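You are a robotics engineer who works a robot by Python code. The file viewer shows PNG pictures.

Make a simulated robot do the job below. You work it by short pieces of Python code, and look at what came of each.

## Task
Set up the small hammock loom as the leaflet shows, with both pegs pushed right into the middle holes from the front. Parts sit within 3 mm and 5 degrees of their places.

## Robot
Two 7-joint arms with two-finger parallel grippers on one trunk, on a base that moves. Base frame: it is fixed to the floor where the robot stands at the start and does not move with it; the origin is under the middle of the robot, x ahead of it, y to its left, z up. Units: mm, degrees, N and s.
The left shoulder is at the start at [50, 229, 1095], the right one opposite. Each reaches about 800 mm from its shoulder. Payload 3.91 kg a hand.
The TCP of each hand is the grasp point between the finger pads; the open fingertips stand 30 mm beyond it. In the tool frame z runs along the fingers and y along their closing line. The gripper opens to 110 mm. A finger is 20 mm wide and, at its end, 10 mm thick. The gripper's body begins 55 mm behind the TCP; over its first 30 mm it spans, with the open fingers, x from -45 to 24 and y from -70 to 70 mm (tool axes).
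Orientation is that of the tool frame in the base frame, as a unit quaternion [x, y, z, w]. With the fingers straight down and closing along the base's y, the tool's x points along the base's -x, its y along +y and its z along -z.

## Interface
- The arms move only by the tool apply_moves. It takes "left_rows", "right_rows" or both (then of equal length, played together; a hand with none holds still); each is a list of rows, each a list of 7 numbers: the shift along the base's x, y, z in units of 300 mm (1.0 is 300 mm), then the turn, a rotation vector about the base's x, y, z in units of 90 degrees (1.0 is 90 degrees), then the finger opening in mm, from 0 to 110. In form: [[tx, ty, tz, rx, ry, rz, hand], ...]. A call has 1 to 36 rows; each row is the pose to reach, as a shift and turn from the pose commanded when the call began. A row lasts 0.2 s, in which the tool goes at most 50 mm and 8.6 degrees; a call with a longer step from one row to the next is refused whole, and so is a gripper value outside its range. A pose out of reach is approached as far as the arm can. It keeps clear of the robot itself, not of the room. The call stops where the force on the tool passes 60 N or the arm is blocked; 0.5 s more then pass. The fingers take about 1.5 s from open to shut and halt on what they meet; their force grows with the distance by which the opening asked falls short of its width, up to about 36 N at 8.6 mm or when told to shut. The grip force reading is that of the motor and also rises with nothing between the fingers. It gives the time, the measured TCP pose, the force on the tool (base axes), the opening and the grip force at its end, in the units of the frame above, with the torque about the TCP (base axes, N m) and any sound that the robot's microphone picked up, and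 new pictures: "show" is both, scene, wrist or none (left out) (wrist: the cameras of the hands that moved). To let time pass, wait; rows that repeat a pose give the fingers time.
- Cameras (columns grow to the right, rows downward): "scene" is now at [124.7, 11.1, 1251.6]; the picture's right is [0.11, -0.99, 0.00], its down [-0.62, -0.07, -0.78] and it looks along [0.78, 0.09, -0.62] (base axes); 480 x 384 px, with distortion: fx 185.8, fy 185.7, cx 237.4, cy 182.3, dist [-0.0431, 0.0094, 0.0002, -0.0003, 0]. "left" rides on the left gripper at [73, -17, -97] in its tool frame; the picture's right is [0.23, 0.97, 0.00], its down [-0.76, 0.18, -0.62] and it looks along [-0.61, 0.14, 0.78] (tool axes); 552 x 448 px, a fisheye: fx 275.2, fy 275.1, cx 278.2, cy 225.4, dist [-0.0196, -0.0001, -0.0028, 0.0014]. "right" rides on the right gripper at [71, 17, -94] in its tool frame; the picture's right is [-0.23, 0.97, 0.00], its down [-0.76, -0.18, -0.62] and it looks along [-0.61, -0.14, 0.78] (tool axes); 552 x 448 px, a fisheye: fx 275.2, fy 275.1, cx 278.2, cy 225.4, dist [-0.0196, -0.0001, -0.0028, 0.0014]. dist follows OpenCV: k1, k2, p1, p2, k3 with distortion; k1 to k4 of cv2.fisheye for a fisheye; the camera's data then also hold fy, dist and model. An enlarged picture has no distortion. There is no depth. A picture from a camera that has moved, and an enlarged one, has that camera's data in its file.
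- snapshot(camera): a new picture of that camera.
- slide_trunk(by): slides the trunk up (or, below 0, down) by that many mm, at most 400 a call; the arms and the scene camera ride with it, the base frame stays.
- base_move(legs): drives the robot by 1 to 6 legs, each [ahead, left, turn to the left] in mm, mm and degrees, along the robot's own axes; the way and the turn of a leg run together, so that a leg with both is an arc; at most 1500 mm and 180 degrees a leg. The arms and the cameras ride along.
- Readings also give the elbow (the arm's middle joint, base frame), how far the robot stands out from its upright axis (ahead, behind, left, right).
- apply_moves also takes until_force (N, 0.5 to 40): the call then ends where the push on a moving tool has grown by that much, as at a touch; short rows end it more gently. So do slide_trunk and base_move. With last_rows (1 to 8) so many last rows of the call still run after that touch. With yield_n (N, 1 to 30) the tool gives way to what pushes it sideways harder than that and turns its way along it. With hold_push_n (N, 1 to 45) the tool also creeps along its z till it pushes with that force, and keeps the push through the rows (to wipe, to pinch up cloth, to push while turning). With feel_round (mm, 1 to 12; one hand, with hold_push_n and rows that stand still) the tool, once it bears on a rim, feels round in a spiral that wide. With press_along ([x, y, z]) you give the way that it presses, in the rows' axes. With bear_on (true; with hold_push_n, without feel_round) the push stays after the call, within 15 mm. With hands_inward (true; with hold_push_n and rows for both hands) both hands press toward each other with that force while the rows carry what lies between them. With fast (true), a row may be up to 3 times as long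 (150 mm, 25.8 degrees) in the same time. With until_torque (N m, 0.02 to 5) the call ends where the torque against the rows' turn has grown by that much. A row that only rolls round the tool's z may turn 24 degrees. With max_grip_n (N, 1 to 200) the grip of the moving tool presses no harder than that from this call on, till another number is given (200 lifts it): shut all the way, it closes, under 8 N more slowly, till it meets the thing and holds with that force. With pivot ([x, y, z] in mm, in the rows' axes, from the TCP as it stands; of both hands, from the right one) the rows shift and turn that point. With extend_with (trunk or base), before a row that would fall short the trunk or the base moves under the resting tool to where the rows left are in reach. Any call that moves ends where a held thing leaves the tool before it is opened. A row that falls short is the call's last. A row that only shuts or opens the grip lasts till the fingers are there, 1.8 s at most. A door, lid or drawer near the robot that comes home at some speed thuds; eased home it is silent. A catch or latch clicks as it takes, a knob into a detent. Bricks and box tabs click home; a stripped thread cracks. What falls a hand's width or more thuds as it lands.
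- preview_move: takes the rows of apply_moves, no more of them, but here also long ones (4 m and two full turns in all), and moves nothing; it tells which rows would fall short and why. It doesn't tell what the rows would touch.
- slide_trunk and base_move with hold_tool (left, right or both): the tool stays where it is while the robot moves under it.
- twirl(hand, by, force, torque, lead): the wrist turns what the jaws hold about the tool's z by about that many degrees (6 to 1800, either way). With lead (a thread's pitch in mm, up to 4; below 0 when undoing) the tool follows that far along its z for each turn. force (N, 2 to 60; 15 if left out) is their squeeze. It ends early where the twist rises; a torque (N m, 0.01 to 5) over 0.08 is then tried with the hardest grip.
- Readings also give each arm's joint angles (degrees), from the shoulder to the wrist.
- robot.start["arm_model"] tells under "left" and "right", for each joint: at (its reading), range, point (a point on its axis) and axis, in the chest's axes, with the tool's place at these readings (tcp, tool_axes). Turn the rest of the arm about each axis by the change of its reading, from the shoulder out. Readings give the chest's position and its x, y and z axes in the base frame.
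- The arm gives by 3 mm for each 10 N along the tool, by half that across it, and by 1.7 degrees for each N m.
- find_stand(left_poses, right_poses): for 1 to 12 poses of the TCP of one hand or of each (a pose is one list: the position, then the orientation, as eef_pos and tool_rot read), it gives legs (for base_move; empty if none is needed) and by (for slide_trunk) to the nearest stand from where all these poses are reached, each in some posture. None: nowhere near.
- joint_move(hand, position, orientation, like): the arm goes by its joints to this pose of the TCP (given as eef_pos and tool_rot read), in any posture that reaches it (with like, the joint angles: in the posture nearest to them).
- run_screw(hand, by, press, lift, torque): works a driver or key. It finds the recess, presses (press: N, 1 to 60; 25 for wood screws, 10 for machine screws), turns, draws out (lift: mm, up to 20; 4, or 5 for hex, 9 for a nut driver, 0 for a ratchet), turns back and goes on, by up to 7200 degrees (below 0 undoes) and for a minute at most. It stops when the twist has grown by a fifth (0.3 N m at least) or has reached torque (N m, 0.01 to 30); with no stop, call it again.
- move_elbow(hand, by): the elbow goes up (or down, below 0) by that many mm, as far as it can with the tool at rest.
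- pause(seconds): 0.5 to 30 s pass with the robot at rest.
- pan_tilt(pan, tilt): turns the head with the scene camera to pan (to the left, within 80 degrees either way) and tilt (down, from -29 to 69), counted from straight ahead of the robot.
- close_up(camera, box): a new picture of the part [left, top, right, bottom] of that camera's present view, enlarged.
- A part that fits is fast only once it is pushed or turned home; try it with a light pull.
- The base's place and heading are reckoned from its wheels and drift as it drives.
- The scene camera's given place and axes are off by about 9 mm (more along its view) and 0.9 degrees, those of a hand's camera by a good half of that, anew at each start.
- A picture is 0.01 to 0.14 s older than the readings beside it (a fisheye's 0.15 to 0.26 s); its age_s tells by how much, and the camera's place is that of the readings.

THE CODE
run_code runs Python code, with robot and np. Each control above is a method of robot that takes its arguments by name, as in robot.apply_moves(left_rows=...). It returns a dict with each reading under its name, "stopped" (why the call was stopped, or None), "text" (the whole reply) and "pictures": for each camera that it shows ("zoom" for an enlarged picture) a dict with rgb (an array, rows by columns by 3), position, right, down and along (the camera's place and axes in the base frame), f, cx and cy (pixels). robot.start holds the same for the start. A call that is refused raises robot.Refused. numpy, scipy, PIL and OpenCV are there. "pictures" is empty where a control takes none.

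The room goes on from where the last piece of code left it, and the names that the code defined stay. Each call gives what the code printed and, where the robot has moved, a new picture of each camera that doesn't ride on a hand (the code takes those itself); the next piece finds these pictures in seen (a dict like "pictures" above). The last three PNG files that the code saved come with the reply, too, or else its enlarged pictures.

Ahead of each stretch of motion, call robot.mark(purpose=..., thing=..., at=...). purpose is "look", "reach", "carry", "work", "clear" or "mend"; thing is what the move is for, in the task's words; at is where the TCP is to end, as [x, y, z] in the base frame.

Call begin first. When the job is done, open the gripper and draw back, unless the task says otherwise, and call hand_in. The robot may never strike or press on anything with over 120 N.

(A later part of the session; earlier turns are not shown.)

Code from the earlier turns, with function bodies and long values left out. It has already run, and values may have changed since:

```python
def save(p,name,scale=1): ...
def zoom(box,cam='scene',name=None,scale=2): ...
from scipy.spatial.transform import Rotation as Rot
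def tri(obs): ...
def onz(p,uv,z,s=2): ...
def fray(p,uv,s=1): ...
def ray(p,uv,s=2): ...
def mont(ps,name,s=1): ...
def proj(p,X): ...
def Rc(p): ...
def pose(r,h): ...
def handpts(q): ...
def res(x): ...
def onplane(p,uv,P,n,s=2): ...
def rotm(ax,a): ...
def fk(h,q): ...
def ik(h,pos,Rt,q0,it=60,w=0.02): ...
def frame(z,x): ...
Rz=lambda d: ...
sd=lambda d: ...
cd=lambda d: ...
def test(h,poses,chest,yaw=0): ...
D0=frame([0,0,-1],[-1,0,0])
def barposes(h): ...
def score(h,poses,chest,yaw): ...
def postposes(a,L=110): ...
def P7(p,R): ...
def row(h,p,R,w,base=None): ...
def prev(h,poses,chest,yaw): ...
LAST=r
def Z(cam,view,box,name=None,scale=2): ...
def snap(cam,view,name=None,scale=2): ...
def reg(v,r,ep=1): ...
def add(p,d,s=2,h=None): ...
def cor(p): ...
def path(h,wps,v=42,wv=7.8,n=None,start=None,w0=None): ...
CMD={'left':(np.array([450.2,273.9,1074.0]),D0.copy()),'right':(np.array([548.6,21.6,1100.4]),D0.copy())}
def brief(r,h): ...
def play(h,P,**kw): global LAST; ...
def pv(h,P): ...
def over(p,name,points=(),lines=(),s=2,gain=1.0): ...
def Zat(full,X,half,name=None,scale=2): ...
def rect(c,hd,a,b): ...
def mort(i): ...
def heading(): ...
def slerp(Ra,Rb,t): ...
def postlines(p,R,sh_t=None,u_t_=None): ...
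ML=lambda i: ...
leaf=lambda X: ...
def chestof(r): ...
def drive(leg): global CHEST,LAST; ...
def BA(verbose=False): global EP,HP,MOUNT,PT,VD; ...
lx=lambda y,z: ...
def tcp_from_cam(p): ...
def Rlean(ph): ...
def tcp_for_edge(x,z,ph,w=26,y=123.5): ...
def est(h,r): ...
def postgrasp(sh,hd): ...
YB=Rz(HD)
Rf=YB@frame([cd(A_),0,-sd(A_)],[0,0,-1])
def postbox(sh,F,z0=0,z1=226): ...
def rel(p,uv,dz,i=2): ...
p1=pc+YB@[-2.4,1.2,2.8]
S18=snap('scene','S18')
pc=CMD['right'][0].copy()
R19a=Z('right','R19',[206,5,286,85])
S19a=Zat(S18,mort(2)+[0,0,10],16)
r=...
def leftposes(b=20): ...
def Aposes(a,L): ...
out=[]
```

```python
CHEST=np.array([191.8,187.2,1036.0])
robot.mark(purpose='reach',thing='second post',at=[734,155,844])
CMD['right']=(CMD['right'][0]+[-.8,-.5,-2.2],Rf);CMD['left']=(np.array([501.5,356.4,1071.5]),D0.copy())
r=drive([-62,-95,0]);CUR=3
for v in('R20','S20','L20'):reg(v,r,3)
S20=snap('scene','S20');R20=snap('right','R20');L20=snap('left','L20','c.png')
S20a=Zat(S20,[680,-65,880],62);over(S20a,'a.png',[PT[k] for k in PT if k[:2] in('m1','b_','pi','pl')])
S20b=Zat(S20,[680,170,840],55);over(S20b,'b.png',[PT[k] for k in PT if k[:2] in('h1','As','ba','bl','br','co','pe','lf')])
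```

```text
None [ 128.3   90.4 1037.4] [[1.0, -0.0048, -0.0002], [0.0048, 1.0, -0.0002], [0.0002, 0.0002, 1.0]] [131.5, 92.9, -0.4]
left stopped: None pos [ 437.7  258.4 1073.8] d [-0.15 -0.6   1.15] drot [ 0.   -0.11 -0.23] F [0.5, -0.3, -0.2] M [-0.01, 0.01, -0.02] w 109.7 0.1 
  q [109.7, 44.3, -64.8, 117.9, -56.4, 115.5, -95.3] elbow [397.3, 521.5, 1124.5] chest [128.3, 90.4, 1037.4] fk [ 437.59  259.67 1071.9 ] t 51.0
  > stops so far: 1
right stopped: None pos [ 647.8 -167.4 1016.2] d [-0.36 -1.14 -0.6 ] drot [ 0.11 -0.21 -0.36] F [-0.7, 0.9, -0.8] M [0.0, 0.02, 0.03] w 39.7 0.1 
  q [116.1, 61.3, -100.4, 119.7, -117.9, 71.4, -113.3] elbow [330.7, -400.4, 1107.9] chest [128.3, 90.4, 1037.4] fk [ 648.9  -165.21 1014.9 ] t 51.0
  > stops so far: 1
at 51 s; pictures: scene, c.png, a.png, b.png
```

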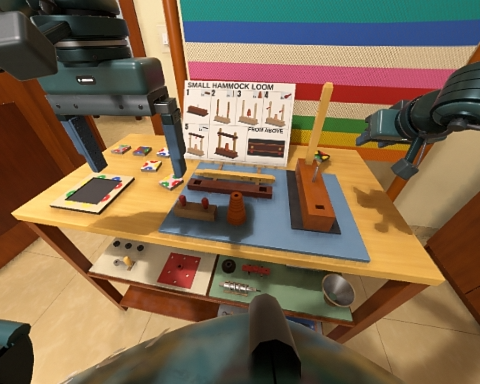

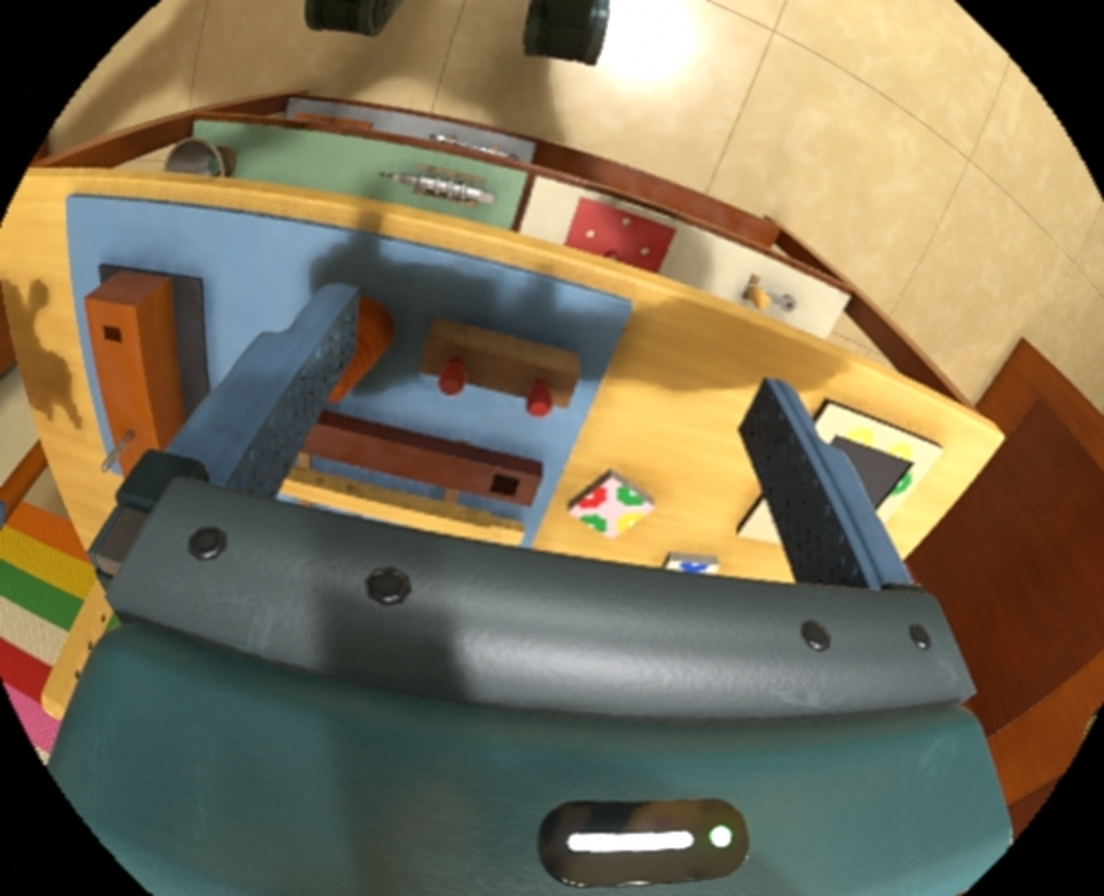

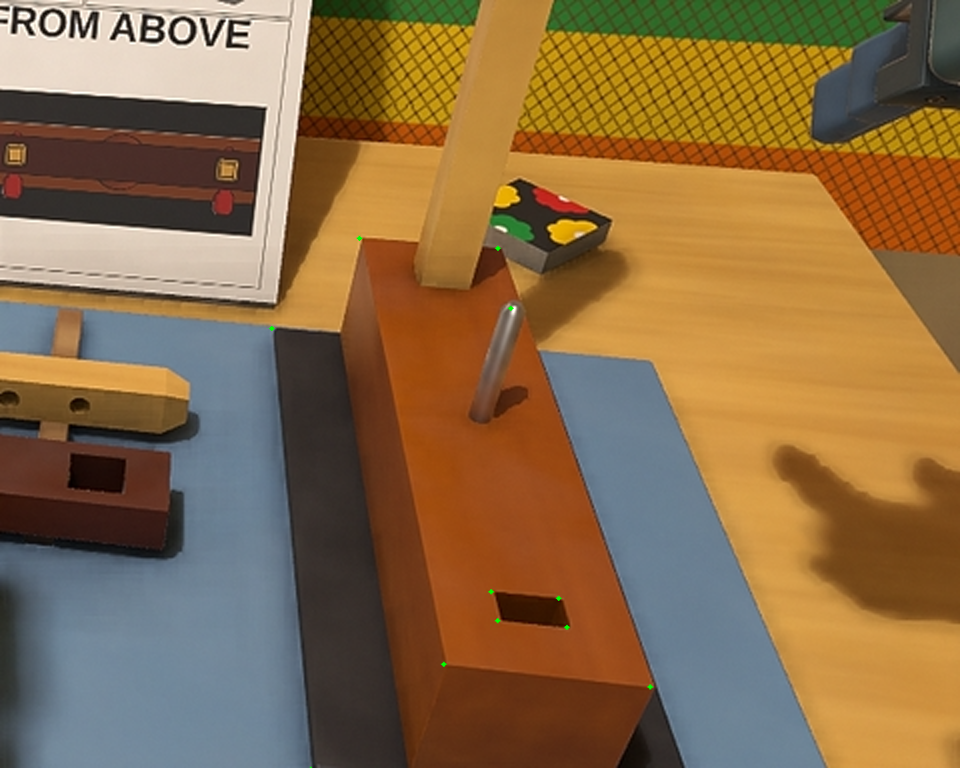

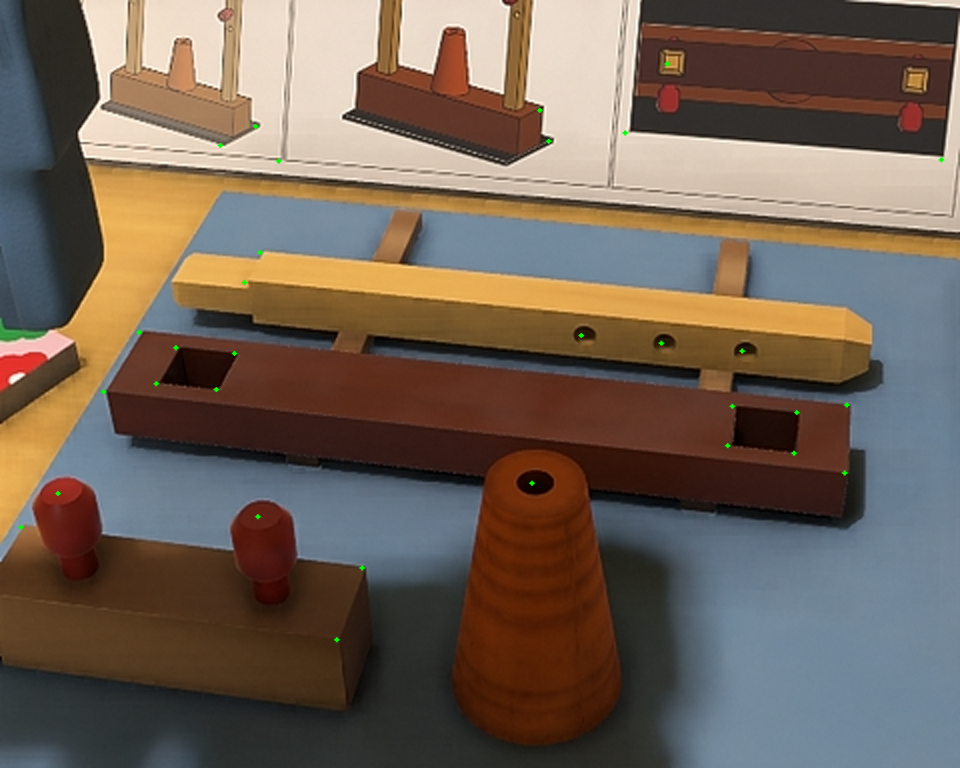

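```python
add(S20a,{'b_nl':(446,664),'b_nr':(652,687),'b_fl':(363,238),'b_fr':(501,248),'m1_nl':(500,621),'m1_nr':(570,628),'m1_fr':(561,598),'m1_fl':(493,591),'pin_top':(514,309),'lf6':(251,236),'pl_fl':(275,328)})
add(S20b,{'h1_low':(584,335),'h1_mid':(664,342.5),'h1_top':(745,350.5),'lf4':(672,63),'lf7':(629,131),'lf1':(283,159),'Ash_n':(249,282),'Ash_f':(265,251),'bl_nl':(160,383),'bl_nr':(221,389),'bl_fr':(239,353),'bl_fl':(180,347),'br_nl':(730,446),'br_nr':(798,453),'br_fr':(800,412),'br_fl':(735,405),'bar_nl':(107,391),'bar_fl':(143,331),'bar_nr':(848,473),'bar_fr':(850,405),'cone_top':(535,483),'peg1_top':(261,516),'peg2_top':(62,492),'blk_nr':(340,640),'blk_fr':(365,568)})
BA()
def seg(a,b,n=12): return np.linspace(np.array(a,float),np.array(b,float),n)
def postpts(i): return np.vstack([seg(mort(i)+[sx*10,sy*10,0],mort(i)+[sx*10,sy*10,240],25) for sx in(1,-1) for sy in(1,-1)])
OBST={'postB':postpts(2),'pin':seg([672,-68,872],[672,-68,925],4),'cone':np.vstack([seg([571+25*cd(a),139+25*sd(a),811],[571+14*cd(a),139+14*sd(a),892],5) for a in range(0,360,45)]),
 'pegs':np.array([[568,217,875],[571,277,875.]]),'base':np.vstack([seg(PT['b_nl'],PT['b_fl']),seg(PT['b_nr'],PT['b_fr'])])}
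def dbox(X,lo,hi): return np.linalg.norm(np.maximum(np.maximum(np.array(lo)-X,X-np.array(hi)),0),axis=1).min()
def dcap(X,a,b,rad):
    d=b-a;t=np.clip((X-a)@d/(d@d),0,1);return np.linalg.norm(X-a-t[:,None]*d,axis=1).min()-rad
CHR=Rz(-0.27);CHEST=np.array([128.5,90.3,1036.8])
def fkw(h,q): t,R,P,A=fk(h,q);return CHR@t+CHEST,CHR@R
def clear(h,P,every=2,show=True):
    q=np.array(LAST[h+'_joint angles']);worst={}
    for i,(p,R,w) in enumerate(P):
        q,e,mg,J=ik(h,CHR.T@(p-CHEST),CHR.T@R,q,it=14,w=0.01);J=J@CHR.T+CHEST;o={}
        for k,X in OBST.items():
            T=(X-p)@R
            c={'fing':min(dbox(T,[-10,w/2,-55],[10,w/2+14,30]),dbox(T,[-10,-w/2-14,-55],[10,-w/2,30])),'body':min(dbox(T,[-25,-61,-112],[25,61,-55]),dbox(T,[-47,-30,-115],[0,30,-72])),'cam':dbox(T,[45,-40,-135],[105,40,-80]),
               'wrist':dcap(T,np.array([0,0,-140.]),np.array([0,0,-190.]),45),'fore':dcap(X,J[5],J[3],52),'elbow':dcap(X,J[3],J[1],70)}
            m=min(c,key=c.get);o[k]=(m,int(c[m]))
            if c[m]<worst.get(k,(0,0,1e9))[2]: worst[k]=(i,m,int(c[m]))
        if show and (i%every==0 or i==len(P)-1): print(i,np.round(p),'e',round(e,1),'mg',int(mg),np.round(q).astype(int),{k:v for k,v in o.items() if v[1]<40})
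    print('worst',worst)
def brief(r,h):
    p,R=pose(r,h);f=fkw(h,r[h+'_joint angles'])[0];print(h,'stopped:',r['stopped'],'pos',p,'d',p-CMD[h][0],'fk d',f-CMD[h][0],'drot',np.degrees(Rot.from_matrix(R@CMD[h][1].T).as_rotvec()),'F',r[h+'_wrist_force'],'M',r[h+'_moment'],'w',r[h+'_width'],r[h+'_finger_force'],'\n  q',r[h+'_joint angles'],'elbow',r[h+'_elbow'],'chest',r['chest position'],'t',r['time_s'])
    for l in r['text'].split('\n'):
        if not l.startswith(('left_','right_','time_s','trunk','robot x','stands','chest','head','stops so','stopped')) and 'allow a turn' not in l: print('  >',l)
CMD['right']=(np.array([647.9,-167.4,1016.2]),Rz(-.3)@Rf);CMD['left']=(np.array([438.1,258.4,1073.0]),Rz(-.25)@D0)
A_=42;LG=101;ZC=17.0;u_t=np.array([-cd(A_),0,-sd(A_)]);sh_t=np.array([0,0,ZC])-LG*u_t
shA=(PT['Ash_n']+PT['Ash_f'])/2-[0,0,10];dA=PT['Ash_n']-PT['h1_top'];hdA=-np.degrees(np.arctan2(dA[0],dA[1]));print(shA,hdA)
gA,RgA=postgrasp(shA,hdA);print(gA)
R0_=CMD['right'][1]
P=path('right',[(np.array([650,0,1005]),slerp(R0_,RgA,.5),40),(gA+[-22,-18,75],slerp(R0_,RgA,.96),40),(gA+[0,-4,28],RgA,40)])
clear('right',P+[(gA,RgA,40)]);pv('right',P+[(gA,RgA,40)])
```

```text
cost 100.6 384 epoch [-0.82 -1.53  0.1   0.22 -0.22  0.06  0.01  0.01  0.1 ]
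{'scene': array([-1.5 , 11.97, -6.32,  0.57,  0.39,  0.34]), 'left': array([-2.54,  1.42,  2.11, -0.82,  0.27, -0.44]), 'right': array([  1.24,  -1.67, -16.02,   0.22,  -0.06,   0.09])}
[]
[742.01 265.51 829.81] -3.8001023440533364
[734.56 153.38 842.45]
0 [ 648. -156. 1016.] e 0.0 mg 25 [ 115   59  -99  118 -116   74 -110] {}
2 [ 648. -113. 1015.] e 0.0 mg 31 [ 114   50  -95  112 -106   80  -98] {}
4 [ 649.  -72. 1012.] e 0.0 mg 32 [113  42 -93 105 -97  82 -87] {}
6 [ 649.  -31. 1009.] e 0.0 mg 32 [111  36 -91  97 -89  83 -77] {}
8 [ 650.    8. 1004.] e 0.0 mg 33 [109  30 -90  91 -82  81 -67] {}
10 [658.  44. 993.] e 0.0 mg 36 [106  26 -89  84 -77  78 -59] {}
12 [673.  79. 974.] e 0.0 mg 41 [101  22 -87  76 -72  74 -53] {}
14 [695. 115. 944.] e 0.0 mg 39 [ 94  17 -85  67 -69  68 -48] {}
16 [728. 146. 885.] e 0.0 mg 31 [ 86   9 -84  52 -66  63 -51] {}
18 [735. 153. 842.] e 0.0 mg 28 [ 82   6 -83  47 -67  61 -55] {'pin': ('fore', 23)}
worst {'postB': (17, 'fore', 38), 'pin': (18, 'fore', 23), 'cone': (13, 'fing', 81), 'pegs': (15, 'fing', 126), 'base': (18, 'fore', 64)}
19 rows: every row is in reach
at 51 s; pictures: scene
```

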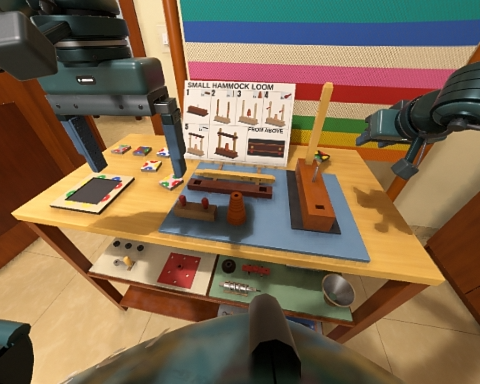

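```python
ZC=18;sh_t=np.array([0,0,ZC])-LG*u_t;gA,RgA=postgrasp(shA,hdA)
P=path('right',[(np.array([650,0,1005]),slerp(R0_,RgA,.5),40),(gA+[-22,-18,75],slerp(R0_,RgA,.96),40),(gA+[0,-3,28],RgA,40),(gA+[0,0,3],RgA,40)])+[(gA,RgA,40)]
r=play('right',P)
reg('R21',r,3);R21a=Z('right','R21',[130,0,420,290],'a.png')
if not r['stopped'] and np.linalg.norm(r['right_wrist_force'])<3:
    r=play('right',[(gA,RgA,0)],max_grip_n=25)
    reg('R22',r,3);R22a=Z('right','R22',[130,0,420,290])
    robot.mark(purpose='carry',thing='second post',at=[559,-62,984])
    r=play('right',path('right',[(gA+[-1,0,14],RgA,0)],v=8))
    reg('R23',r,3);reg('S23',r,3);R23a=Z('right','R23',[130,0,420,290]);mont([R22a,R23a],'b.png');S23a=Z('scene','S23',[180,110,330,230],'c.png')
```

```text
right stopped: None pos [734.6 153.6 843.6] d [0.08 0.89 0.41] fk d [0.14 0.13 0.68] drot [-0.23  0.16 -0.22] F [0.3, -0.6, 0.2] M [-0.01, -0.03, 0.01] w 39.7 0.0 
  q [81.7, 6.0, -82.9, 47.0, -67.1, 61.3, -54.7] elbow [482.6, -152.8, 994.5] chest [127.0, 90.6, 1036.6] t 55.3
right stopped: None pos [734.6 153.7 843.5] d [0.08 0.99 0.31] fk d [0.14 0.13 0.68] drot [-0.05  0.13 -0.14] F [-0.4, 0.0, -0.8] M [0.0, -0.01, 0.0] w 19.7 21.5 
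  q [81.7, 6.0, -82.9, 47.0, -67.1, 61.3, -54.7] elbow [482.6, -152.8, 994.5] chest [127.0, 90.6, 1036.6] t 57.1
right stopped: None pos [733.3 153.7 857.4] d [-0.22  0.99  0.21] fk d [ 0.07 -0.96  1.76] drot [-0.05  0.13 -0.14] F [-0.5, -0.6, -0.3] M [-0.04, -0.04, -0.04] w 19.7 21.9 
  q [83.1, 6.7, -82.7, 48.4, -67.0, 62.1, -53.1] elbow [485.6, -156.6, 1000.9] chest [127.1, 90.7, 1036.6] t 58.1
at 58 s; pictures: scene, a.png, b.png, c.png
```

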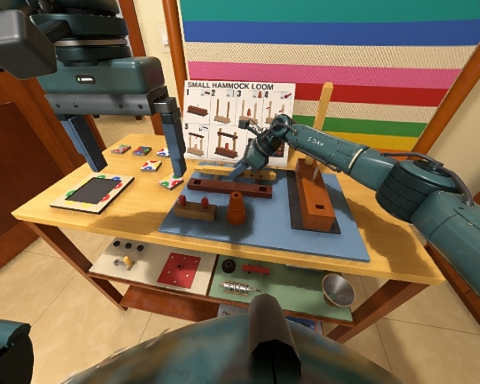

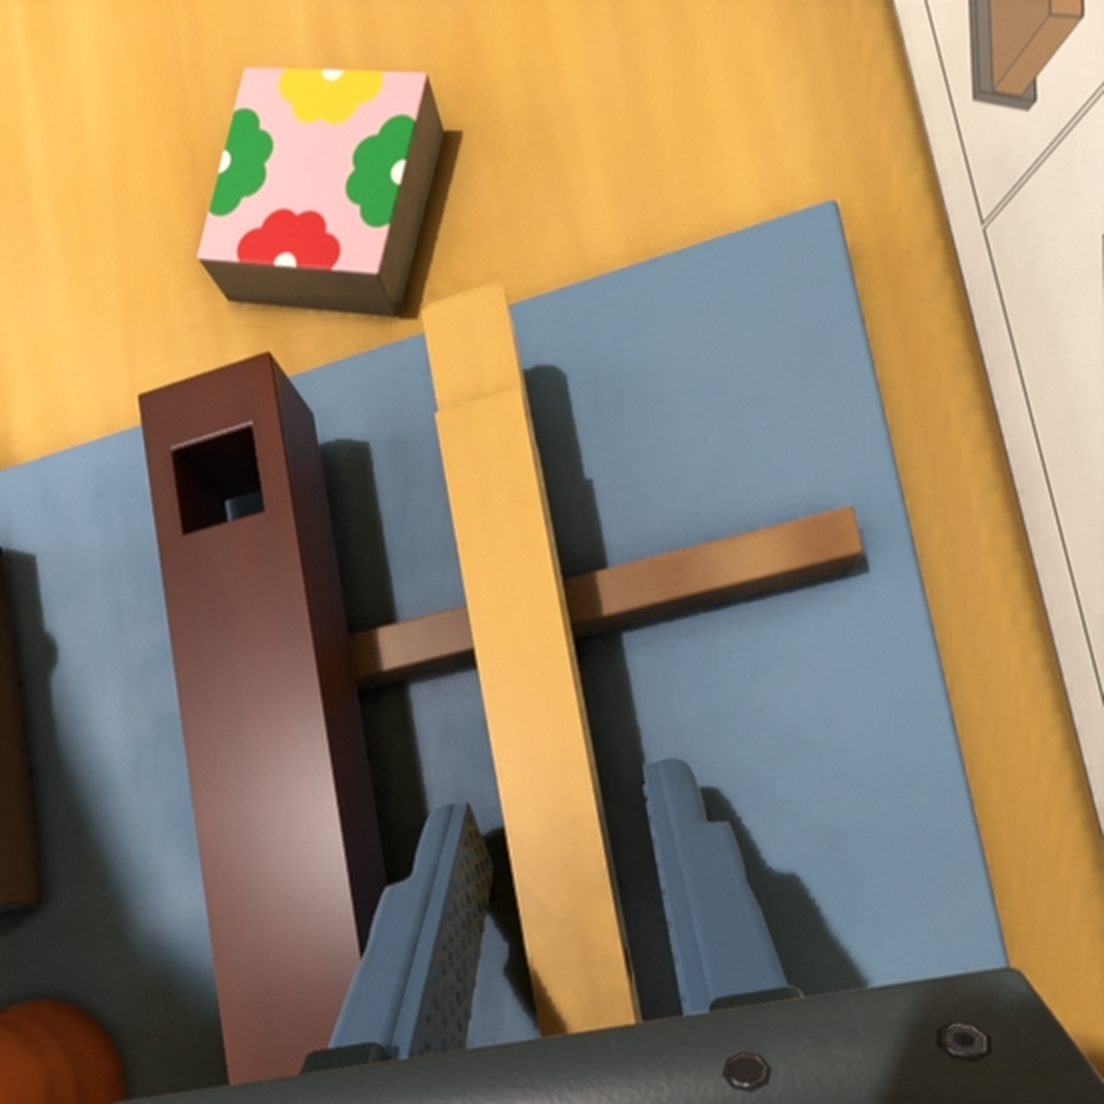

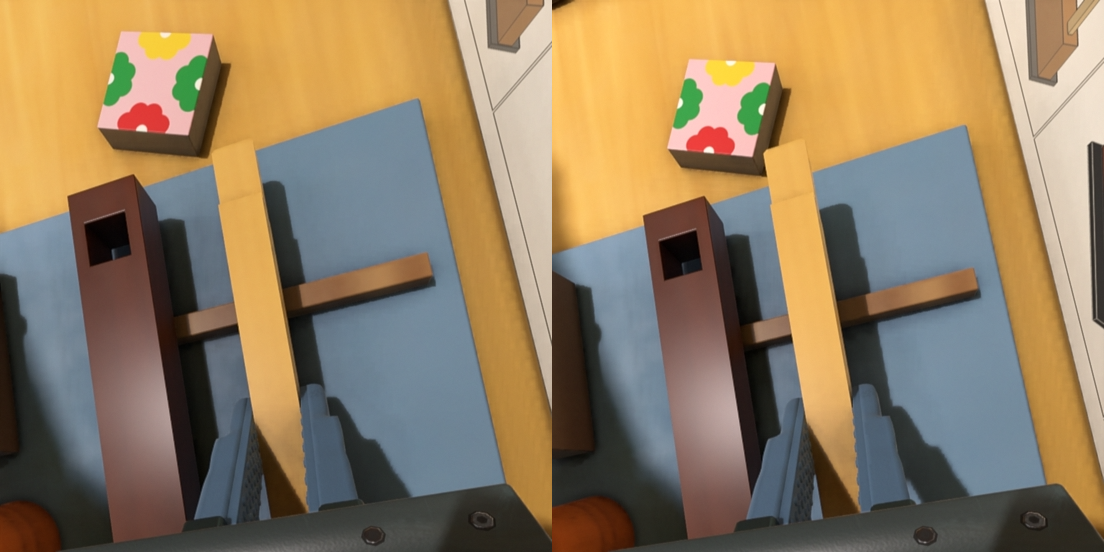

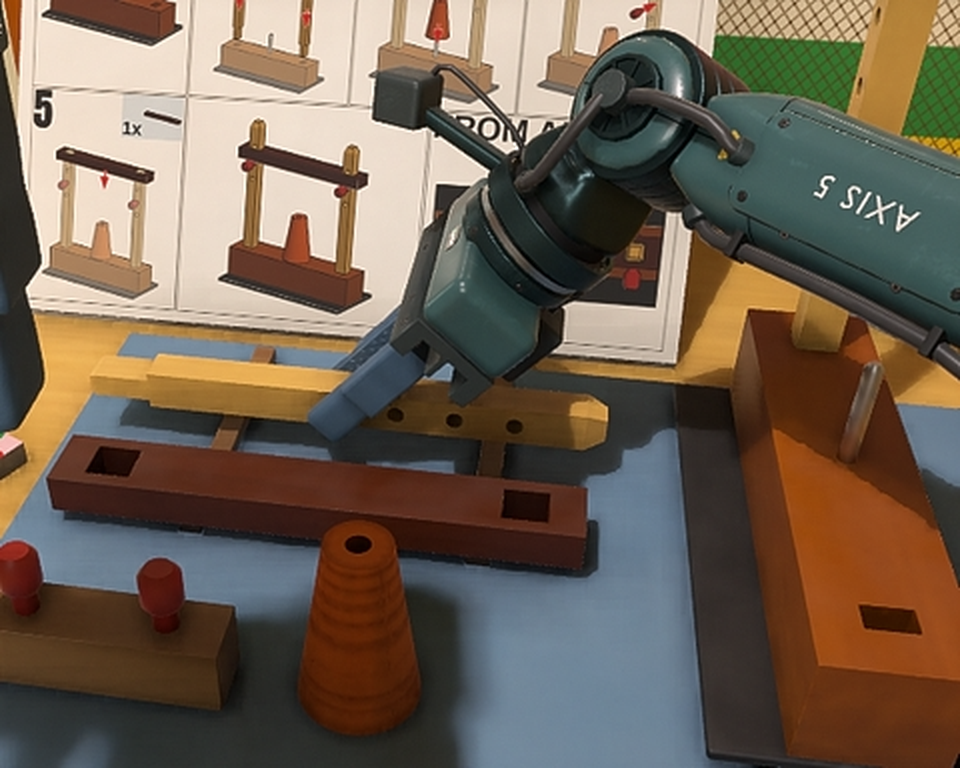

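```python
CMD['right']=(CMD['right'][0]+[0,0.3,0.7],CMD['right'][1]);sh_t=RgA.T@(shA-(gA+[0,.3,.7]));sh_t[1]=0;print(sh_t)
HD=heading();YB=Rz(HD);Rf=YB@frame([cd(A_),0,-sd(A_)],[0,0,-1]);print(mort(1),HD)
hov1=mort(1)+[0,0,37]-Rf@sh_t
P=path('right',[(np.array([710,135,925]),slerp(RgA,Rf,.12),0),(np.array([635,50,1025]),slerp(RgA,Rf,.6),0),(hov1+[8,14,16],slerp(RgA,Rf,.98),0),(hov1,Rf,0)],v=24,wv=6)
mn={}
for p,R,w in P:
    tip=p+R@(sh_t-32*u_t);top=p+R@(sh_t+240*u_t)
    for k,X in OBST.items(): mn[k]=min(mn.get(k,1e9),round(dcap(X,tip,top,14)))
print(mn);clear('right',P,4)
if pv('right',P+[(hov1-[0,0,42],Rf,0)]) and min(mn['cone'],mn['pin'],mn['postB'])>15:
    r=play('right',P)
    for v in('R24','S24','L24'):reg(v,r,3)
    R24=snap('right','R24');S24=snap('scene','S24');L24=snap('left','L24')
    R24a=Zat(R24,mort(1)+[-10,0,15],42);over(R24a,'a.png',gain=1.5)
    S24a=Zat(S24,mort(1)+[0,0,12],22);over(S24a,'b.png',gain=1.4)
    L24a=Zat(L24,mort(1)+[0,0,12],38);over(L24a,'c.png',gain=1.4)
```

```text
[74.37  0.   85.9 ]
[571.95 -63.07 871.11] -3.0336173288103376
{'postB': 56, 'pin': 75, 'cone': 13, 'pegs': 62, 'base': 9}
0 [730. 151. 869.] e 0.0 mg 30 [ 84   7 -83  50 -68  63 -53] {}
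4 [699. 125. 946.] e 0.0 mg 35 [ 96  13 -85  64 -73  72 -53] {}
8 [669.  92. 996.] e 0.0 mg 35 [106  17 -88  76 -78  79 -61] {}
12 [ 639.   55. 1023.] e 0.0 mg 32 [114  22 -92  90 -84  83 -69] {}
16 [ 608.   14. 1032.] e 0.0 mg 31 [120  29 -96 107 -93  84 -77] {}
20 [ 571.  -40. 1037.] e 0.0 mg 17 [ 126   41  -99  127 -105   84  -87] {}
22 [ 558.  -62. 1021.] e 0.0 mg 10 [ 125   46 -100  134 -111   84  -89] {}
worst {'postB': (0, 'fore', 43), 'pin': (0, 'fore', 44), 'cone': (0, 'body', 86), 'pegs': (0, 'body', 137), 'base': (0, 'fore', 87)}
24 rows: every row is in reach
at 58 s; pictures: scene
```

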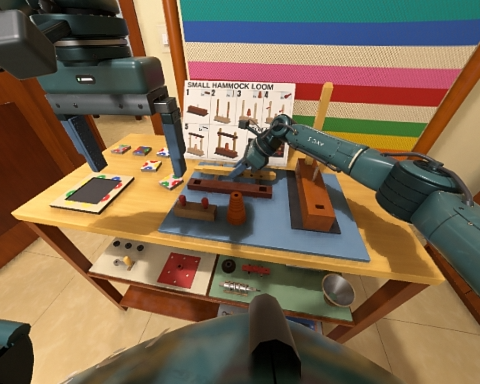

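```python
P=path('right',[(np.array([712,135,930]),slerp(RgA,Rf,.12),0),(np.array([642,45,1042]),slerp(RgA,Rf,.6),0),(hov1+[8,14,21],slerp(RgA,Rf,.98),0),(hov1,Rf,0)],v=24,wv=6)
mn={}
for p,R,w in P:
    tip=p+R@(sh_t-32*u_t);top=p+R@(sh_t+240*u_t)
    for k,X in OBST.items(): mn[k]=min(mn.get(k,1e9),round(dcap(X,tip,top,14)))
print(mn);clear('right',P,show=False)
if pv('right',P+[(hov1-[0,0,42],Rf,0)]) and min(mn['cone'],mn['pin'],mn['postB'])>15:
    r=play('right',P)
    for v in('R24','S24','L24'):reg(v,r,3)
    R24=snap('right','R24');S24=snap('scene','S24');L24=snap('left','L24')
    R24a=Zat(R24,mort(1)+[-10,0,15],42);over(R24a,'a.png',gain=1.5)
    S24a=Zat(S24,mort(1)+[0,0,12],22);over(S24a,'b.png',gain=1.4)
    L24a=Zat(L24,mort(1)+[0,0,12],38);over(L24a,'c.png',gain=1.4)
```

```text
{'postB': 50, 'pin': 77, 'cone': 28, 'pegs': 78, 'base': 14}
worst {'postB': (0, 'fore', 43), 'pin': (0, 'fore', 44), 'cone': (0, 'body', 86), 'pegs': (0, 'body', 137), 'base': (0, 'fore', 87)}
24 rows: every row is in reach
right stopped: None pos [ 557.2  -61.3 1021.6] d [-0.69  1.03  0.74] fk d [ 0.23  0.52 -0.01] drot [ 0.36  0.04 -0.32] F [0.5, 0.1, -0.5] M [0.01, -0.01, -0.02] w 19.7 21.6 
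  q [123.4, 46.4, -98.9, 133.5, -110.8, 85.2, -88.6] elbow [366.4, -350.8, 1160.8] chest [127.1, 90.7, 1036.4] t 63.2
at 63 s; pictures: scene, a.png, b.png, c.png
```

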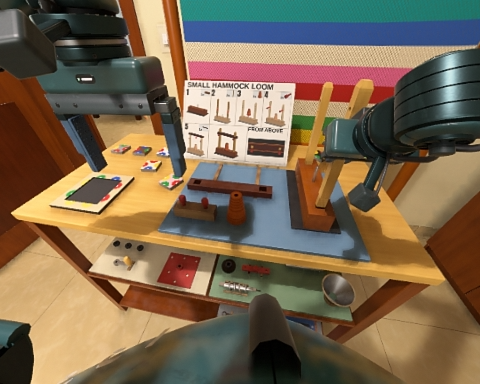

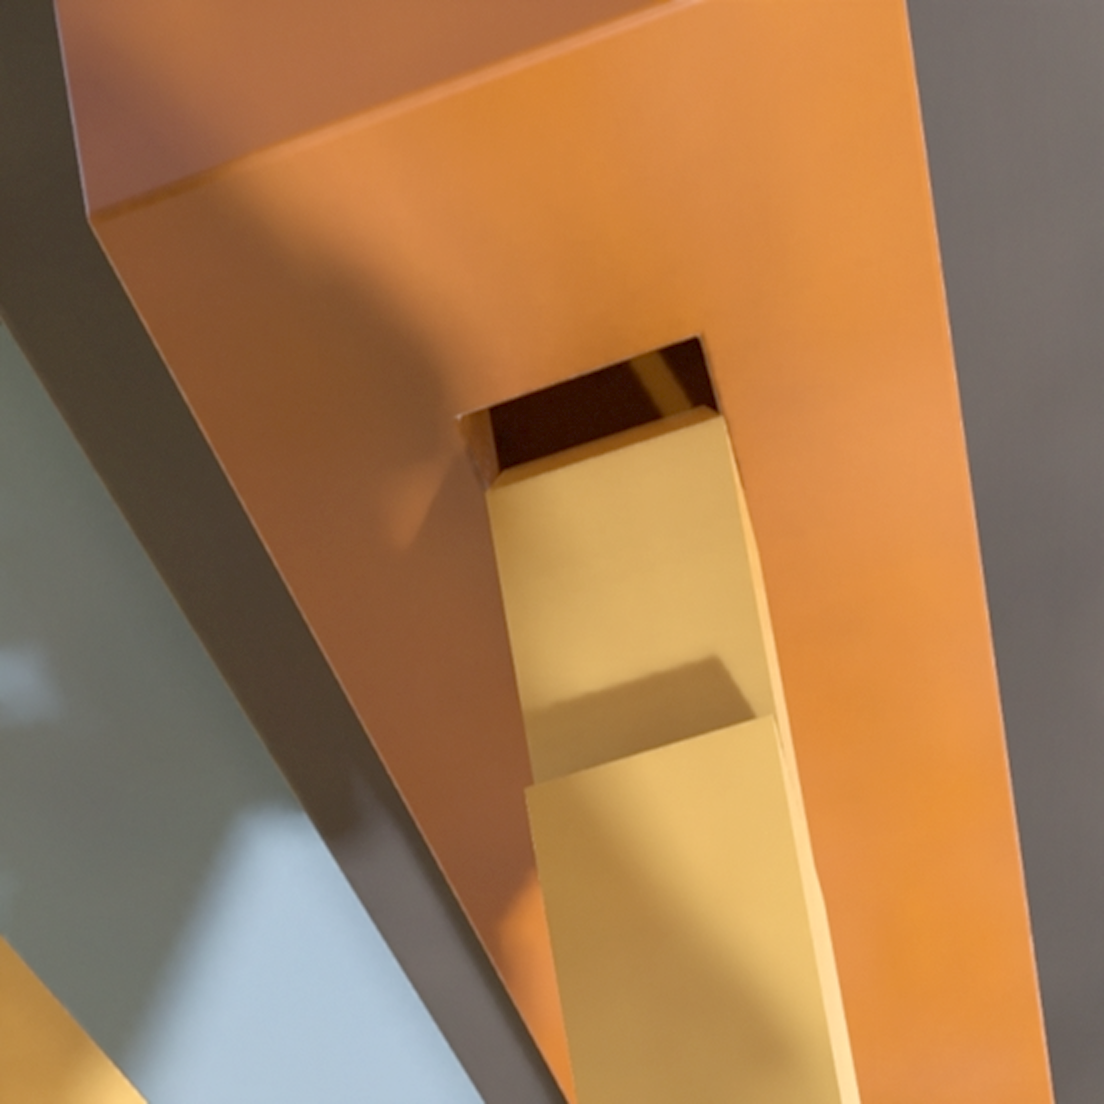

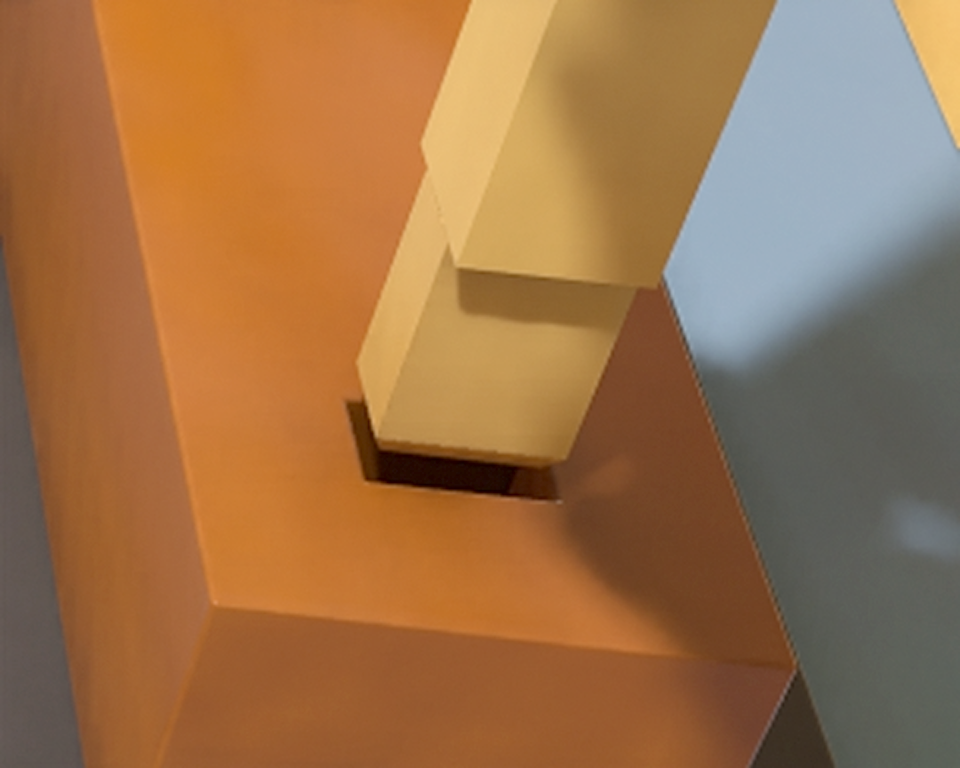

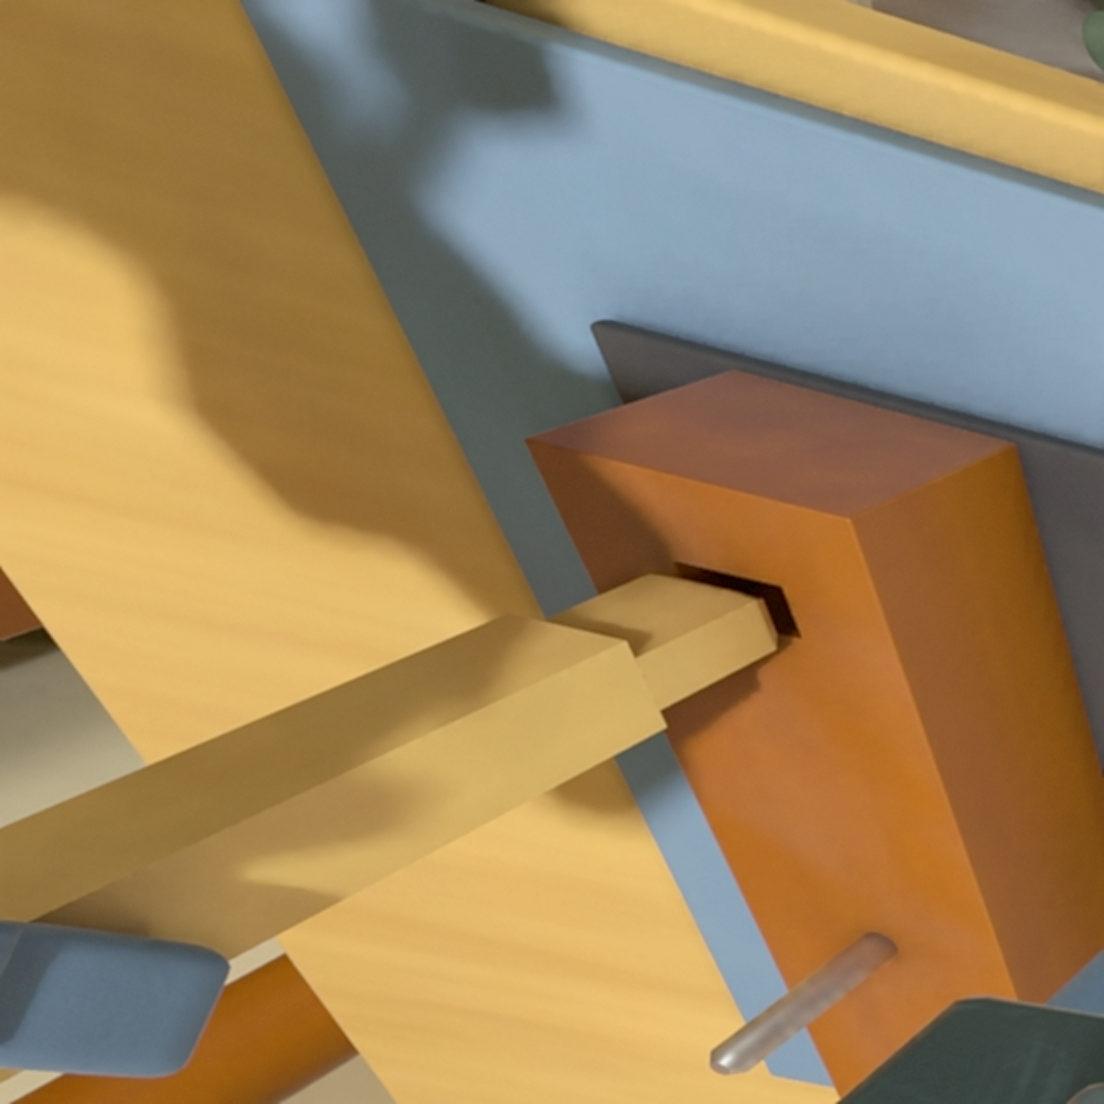

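```python
add(R24a,{'m1_nl':(701,333),'m1_nr':(455,417),'b_nr':(88,219),'q_cl':(724,416),'q_cr':(486,490),'q_sl':(772,714),'q_sr':(525,787)})
add(S24a,{'m1_nl':(365,483),'m1_nr':(562,503),'m1_fl':(343,399),'b_nl':(213,604),'b_nr':(797,666),'q_cl':(378,440),'q_cr':(567,459),'q_sl':(455,267),'q_sr':(657,288)})
add(L24a,{'m1_nl':(780,586),'m1_nr':(673,561),'m1_fl':(803,639),'b_nl':(851,518),'b_nr':(525,440),'q_cl':(757,597),'q_cr':(649,573),'q_sl':(627,640),'q_sr':(515,615),'pin_top':(731,1055)})
BA()
for k in('q_cl','q_cr','q_sl','q_sr','m1_nl','m1_nr'):print(k,YB.T@(PT[k]-mort(1)))
print(VD['R24'],VD['L24'],VD['S24'],mort(1))
```

```text
cost 111.8 410 epoch [-0.98 -1.16  0.09  0.16  0.16  0.05 -0.06  0.49  0.1 ]
{'scene': array([-1.52, 11.82, -6.42,  0.57,  0.4 ,  0.34]), 'left': array([-2.43,  1.37,  1.91, -0.85,  0.22, -0.42]), 'right': array([  1.22,  -1.71, -16.18,   0.21,  -0.06,   0.09])}
[]
q_cl [-6.81 11.06  7.38]
q_cr [-7.09 -8.88  7.44]
q_sl [-10.38  10.93  36.25]
q_sr [-10.08  -9.19  35.77]
m1_nl [-6.36 10.38 -0.26]
m1_nr [ -6.5  -10.44  -0.01]
[ 0.08 -0.66  0.09  0.01  0.01  0.  ] [ 0.04 -0.02 -0.36 -0.01 -0.03  0.01] [-0.13 -0.11  0.04  0.01 -0.01  0.01] [571.88 -63.43 871.43]
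at 63 s; pictures: none, as the robot has not moved
```

```python
p1=CMD['right'][0]+YB@[0.6,-1.0,0]
robot.mark(purpose='work',thing='second post',at=(p1-[0,0,36]).tolist())
r=play('right',[(p1-[0,0,d],Rf,0) for d in(1.5,4,7,11,16,21,26,30,33,36,38.5,41,43)],until_force=11)
for v in('R25','S25','L25'):reg(v,r,3)
S25a=Z('scene','S25',[292,185,336,220]);L25a=Zat(L24,mort(1)+[0,0,12],38);R25a=Z('right','R25',[206,5,286,85]);mont([S25a,L25a,R25a],'a.png')
```

```text
right stopped: stopped in row 13 (right hand): the force on the tool changed by as much as was asked; the commanded pose now lies on the row's line, as far along as the tool got pos [559.  -63.4 985.7] d [ 0.56 -0.04  7.84] fk d [ 0.2  -0.68  7.03] drot [ 0.38 -0.06  0.19] F [0.0, 1.2, 0.6] M [0.09, -0.02, -0.02] w 19.7 21.5 
  q [120.0, 47.1, -103.1, 136.3, -117.7, 83.0, -85.3] elbow [371.5, -355.4, 1147.3] chest [127.0, 90.7, 1036.2] t 66.4
at 66 s; pictures: scene, a.png
```

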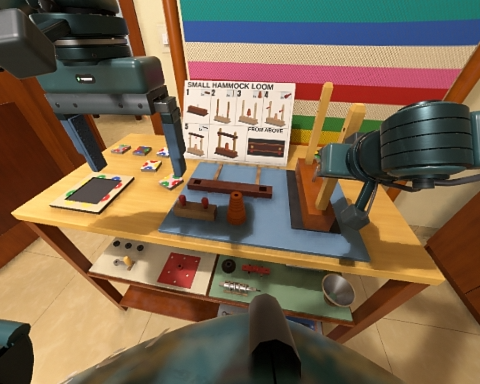

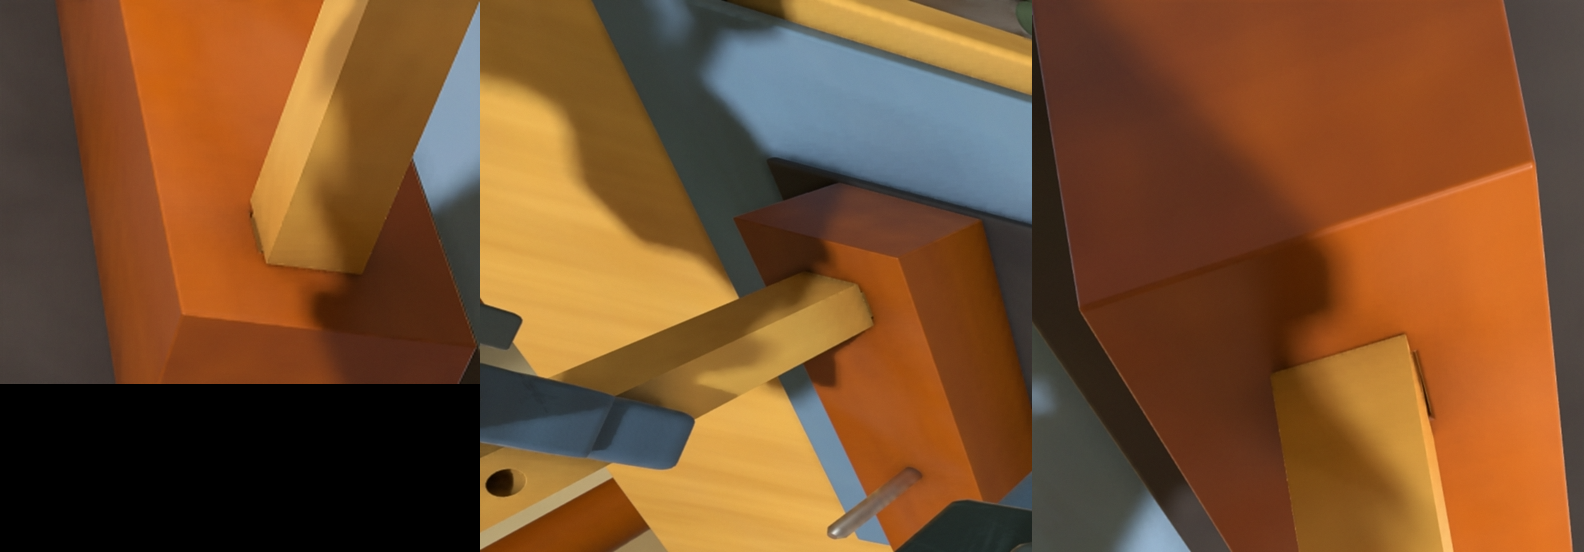

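```python
OBST['postA']=postpts(1);OBST['postB']=postpts(2)
def barL(t=0,flip=False):
    s=-1 if flip else 1
    Rg=YB@frame([0,sd(t)*s,-cd(t)],[0,-1,0]);Rp=YB@frame([sd(t),0,-cd(t)],[-s,0,0])
    return [('bar',[670,170,843],Rg)],[('mid',[650,100,1150],slerp(Rg,Rp,.6)),('barup',[672,-68,1150],Rp),('bardn',[672,-68,1062],Rp)]
for cx,cy in((128,90),(150,60),(150,20),(160,0),(170,30),(150,-20)):
    print(cx,cy,'cone/pegs',score('left',leftposes(20),np.array([cx,cy,1036]),0),end=' ')
    for cz in (1150,1220):
        for t,fl in((0,False),(12,True)):
            a,b=barL(t,fl);print(cz,t,score('left',a+b,np.array([cx,cy,cz]),0),end=' ')
    print()
```

```text
128 90 cone/pegs [39, 12, 15, 23, 23, 21, 30] 1150 0 [36, 16, -159, -72] 1150 12 [43, 26, -195, -250] 1220 0 [36, 22, -82, -211] 1220 12 [42, 30, -69, -15] 
150 60 cone/pegs [33, 23, 25, 16, 29, 15, 22] 1150 0 [37, 17, -111, 0] 1150 12 [43, 26, 4, 9] 1220 0 [42, 23, -10, 3] 1220 12 [48, 30, 8, 10] 
150 20 cone/pegs [32, 30, 32, 15, 29, 16, 20] 1150 0 [37, 17, 5, 12] 1150 12 [42, 25, 14, 17] 1220 0 [42, 22, 11, 13] 1220 12 [48, 29, 17, 18] 
160 0 cone/pegs [30, 35, 37, 12, 30, 14, 17] 1150 0 [37, 17, 13, 17] 1150 12 [42, 25, 19, 22] 1220 0 [42, 22, 17, 19] 1220 12 [48, 29, 22, 23] 
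170 30 cone/pegs [27, 31, 33, 11, 33, 11, 16] 1150 0 [37, 18, 8, 12] 1150 12 [43, 25, 14, 17] 1220 0 [42, 23, 12, 14] 1220 12 [48, 29, 17, 18] 
150 -20 cone/pegs [32, 36, 39, 15, 27, 17, 18] 1150 0 [37, 17, 14, 20] 1150 12 [42, 24, 22, 25] 1220 0 [42, 22, 20, 21] 1220 12 [48, 28, 24, 26]
at 66 s; pictures: none, as the robot has not moved
```

```python
pc=np.array([p1[0],p1[1],985.2]);CMD['right']=(pc.copy(),Rf)
Rpk=Rz(5)@frame([sd(36),0,-cd(36)],[-1,0,0])
P0=[(pc-[0,0,0.8],Rf,0),(pc-[0,0,0.8],Rf,40)]
P=path('right',[(pc+[-34,0,38],slerp(Rf,Rpk,.2),40),(np.array([518,-125,1045.]),Rpk,40)],v=25,start=P0[-1][:2],w0=40)
clear('right',P,1)
if pv('right',P):
    robot.mark(purpose='clear',thing='second post',at=[518,-125,1045])
    r=play('right',P0);r=play('right',P)
    for v in('R26','S26','L26'):reg(v,r,3)
    R26=snap('right','R26','a.png');S26=snap('scene','S26');L26=snap('left','L26')
    S26a=Zat(S26,[640,-65,1010],62,'b.png');L26a=Zat(L26,[620,-55,1030],70,'c.png')
```

```text
0 [551. -63. 992.] e 0.0 mg 6 [ 121   47 -102  137 -116   85  -85] {'postA': ('fing', 8)}
1 [ 537.  -63. 1006.] e 0.0 mg 5 [ 123   48  -99  138 -111   86  -86] {'postA': ('fing', 8)}
2 [ 525.  -63. 1023.] e 0.0 mg 5 [ 125   48  -96  138 -105   87  -89] {'postA': ('fing', 12)}
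3 [ 520.  -77. 1035.] e 0.0 mg 7 [127  53 -94 137 -99  86 -96] {'postA': ('fing', 14)}
4 [ 519.  -97. 1041.] e 0.0 mg 8 [ 127   57  -92  135  -95   86 -104] {'postA': ('fing', 17)}
5 [ 518. -117. 1044.] e 0.0 mg 10 [ 126   62  -91  134  -91   86 -112] {'postA': ('fing', 22)}
6 [ 518. -125. 1045.] e 0.0 mg 11 [ 125   63  -90  133  -89   87 -115] {'postA': ('fing', 26)}
worst {'postB': (0, 'fing', 181), 'pin': (0, 'fing', 108), 'cone': (0, 'fing', 171), 'pegs': (0, 'fing', 262), 'base': (0, 'fing', 93), 'postA': (0, 'fing', 8)}
7 rows: every row is in reach
right stopped: None pos [557.3 -62.8 984.7] d [-1.14  0.56  0.3 ] fk d [-0.41 -0.17 -0.91] drot [ 0.13 -0.16  0.21] F [0.5, -1.1, -0.4] M [0.01, 0.0, -0.01] w 39.6 0.1 
  q [119.9, 46.8, -103.3, 136.5, -118.1, 83.3, -85.0] elbow [371.4, -348.2, 1143.0] chest [127.1, 90.7, 1036.3] t 67.3
right stopped: None pos [ 517.  -125.1 1044.5] d [-1.  -0.1 -0.5] fk d [-0.11 -0.67 -0.09] drot [ 0.22 -0.13 -0.11] F [-0.2, -0.7, 0.8] M [0.01, -0.01, -0.02] w 39.6 0.1 
  q [127.2, 63.8, -92.2, 132.9, -89.1, 85.7, -115.1] elbow [296.0, -409.3, 1130.9] chest [127.1, 90.6, 1036.3] t 69.1
at 69 s; pictures: scene, a.png, b.png, c.png
```

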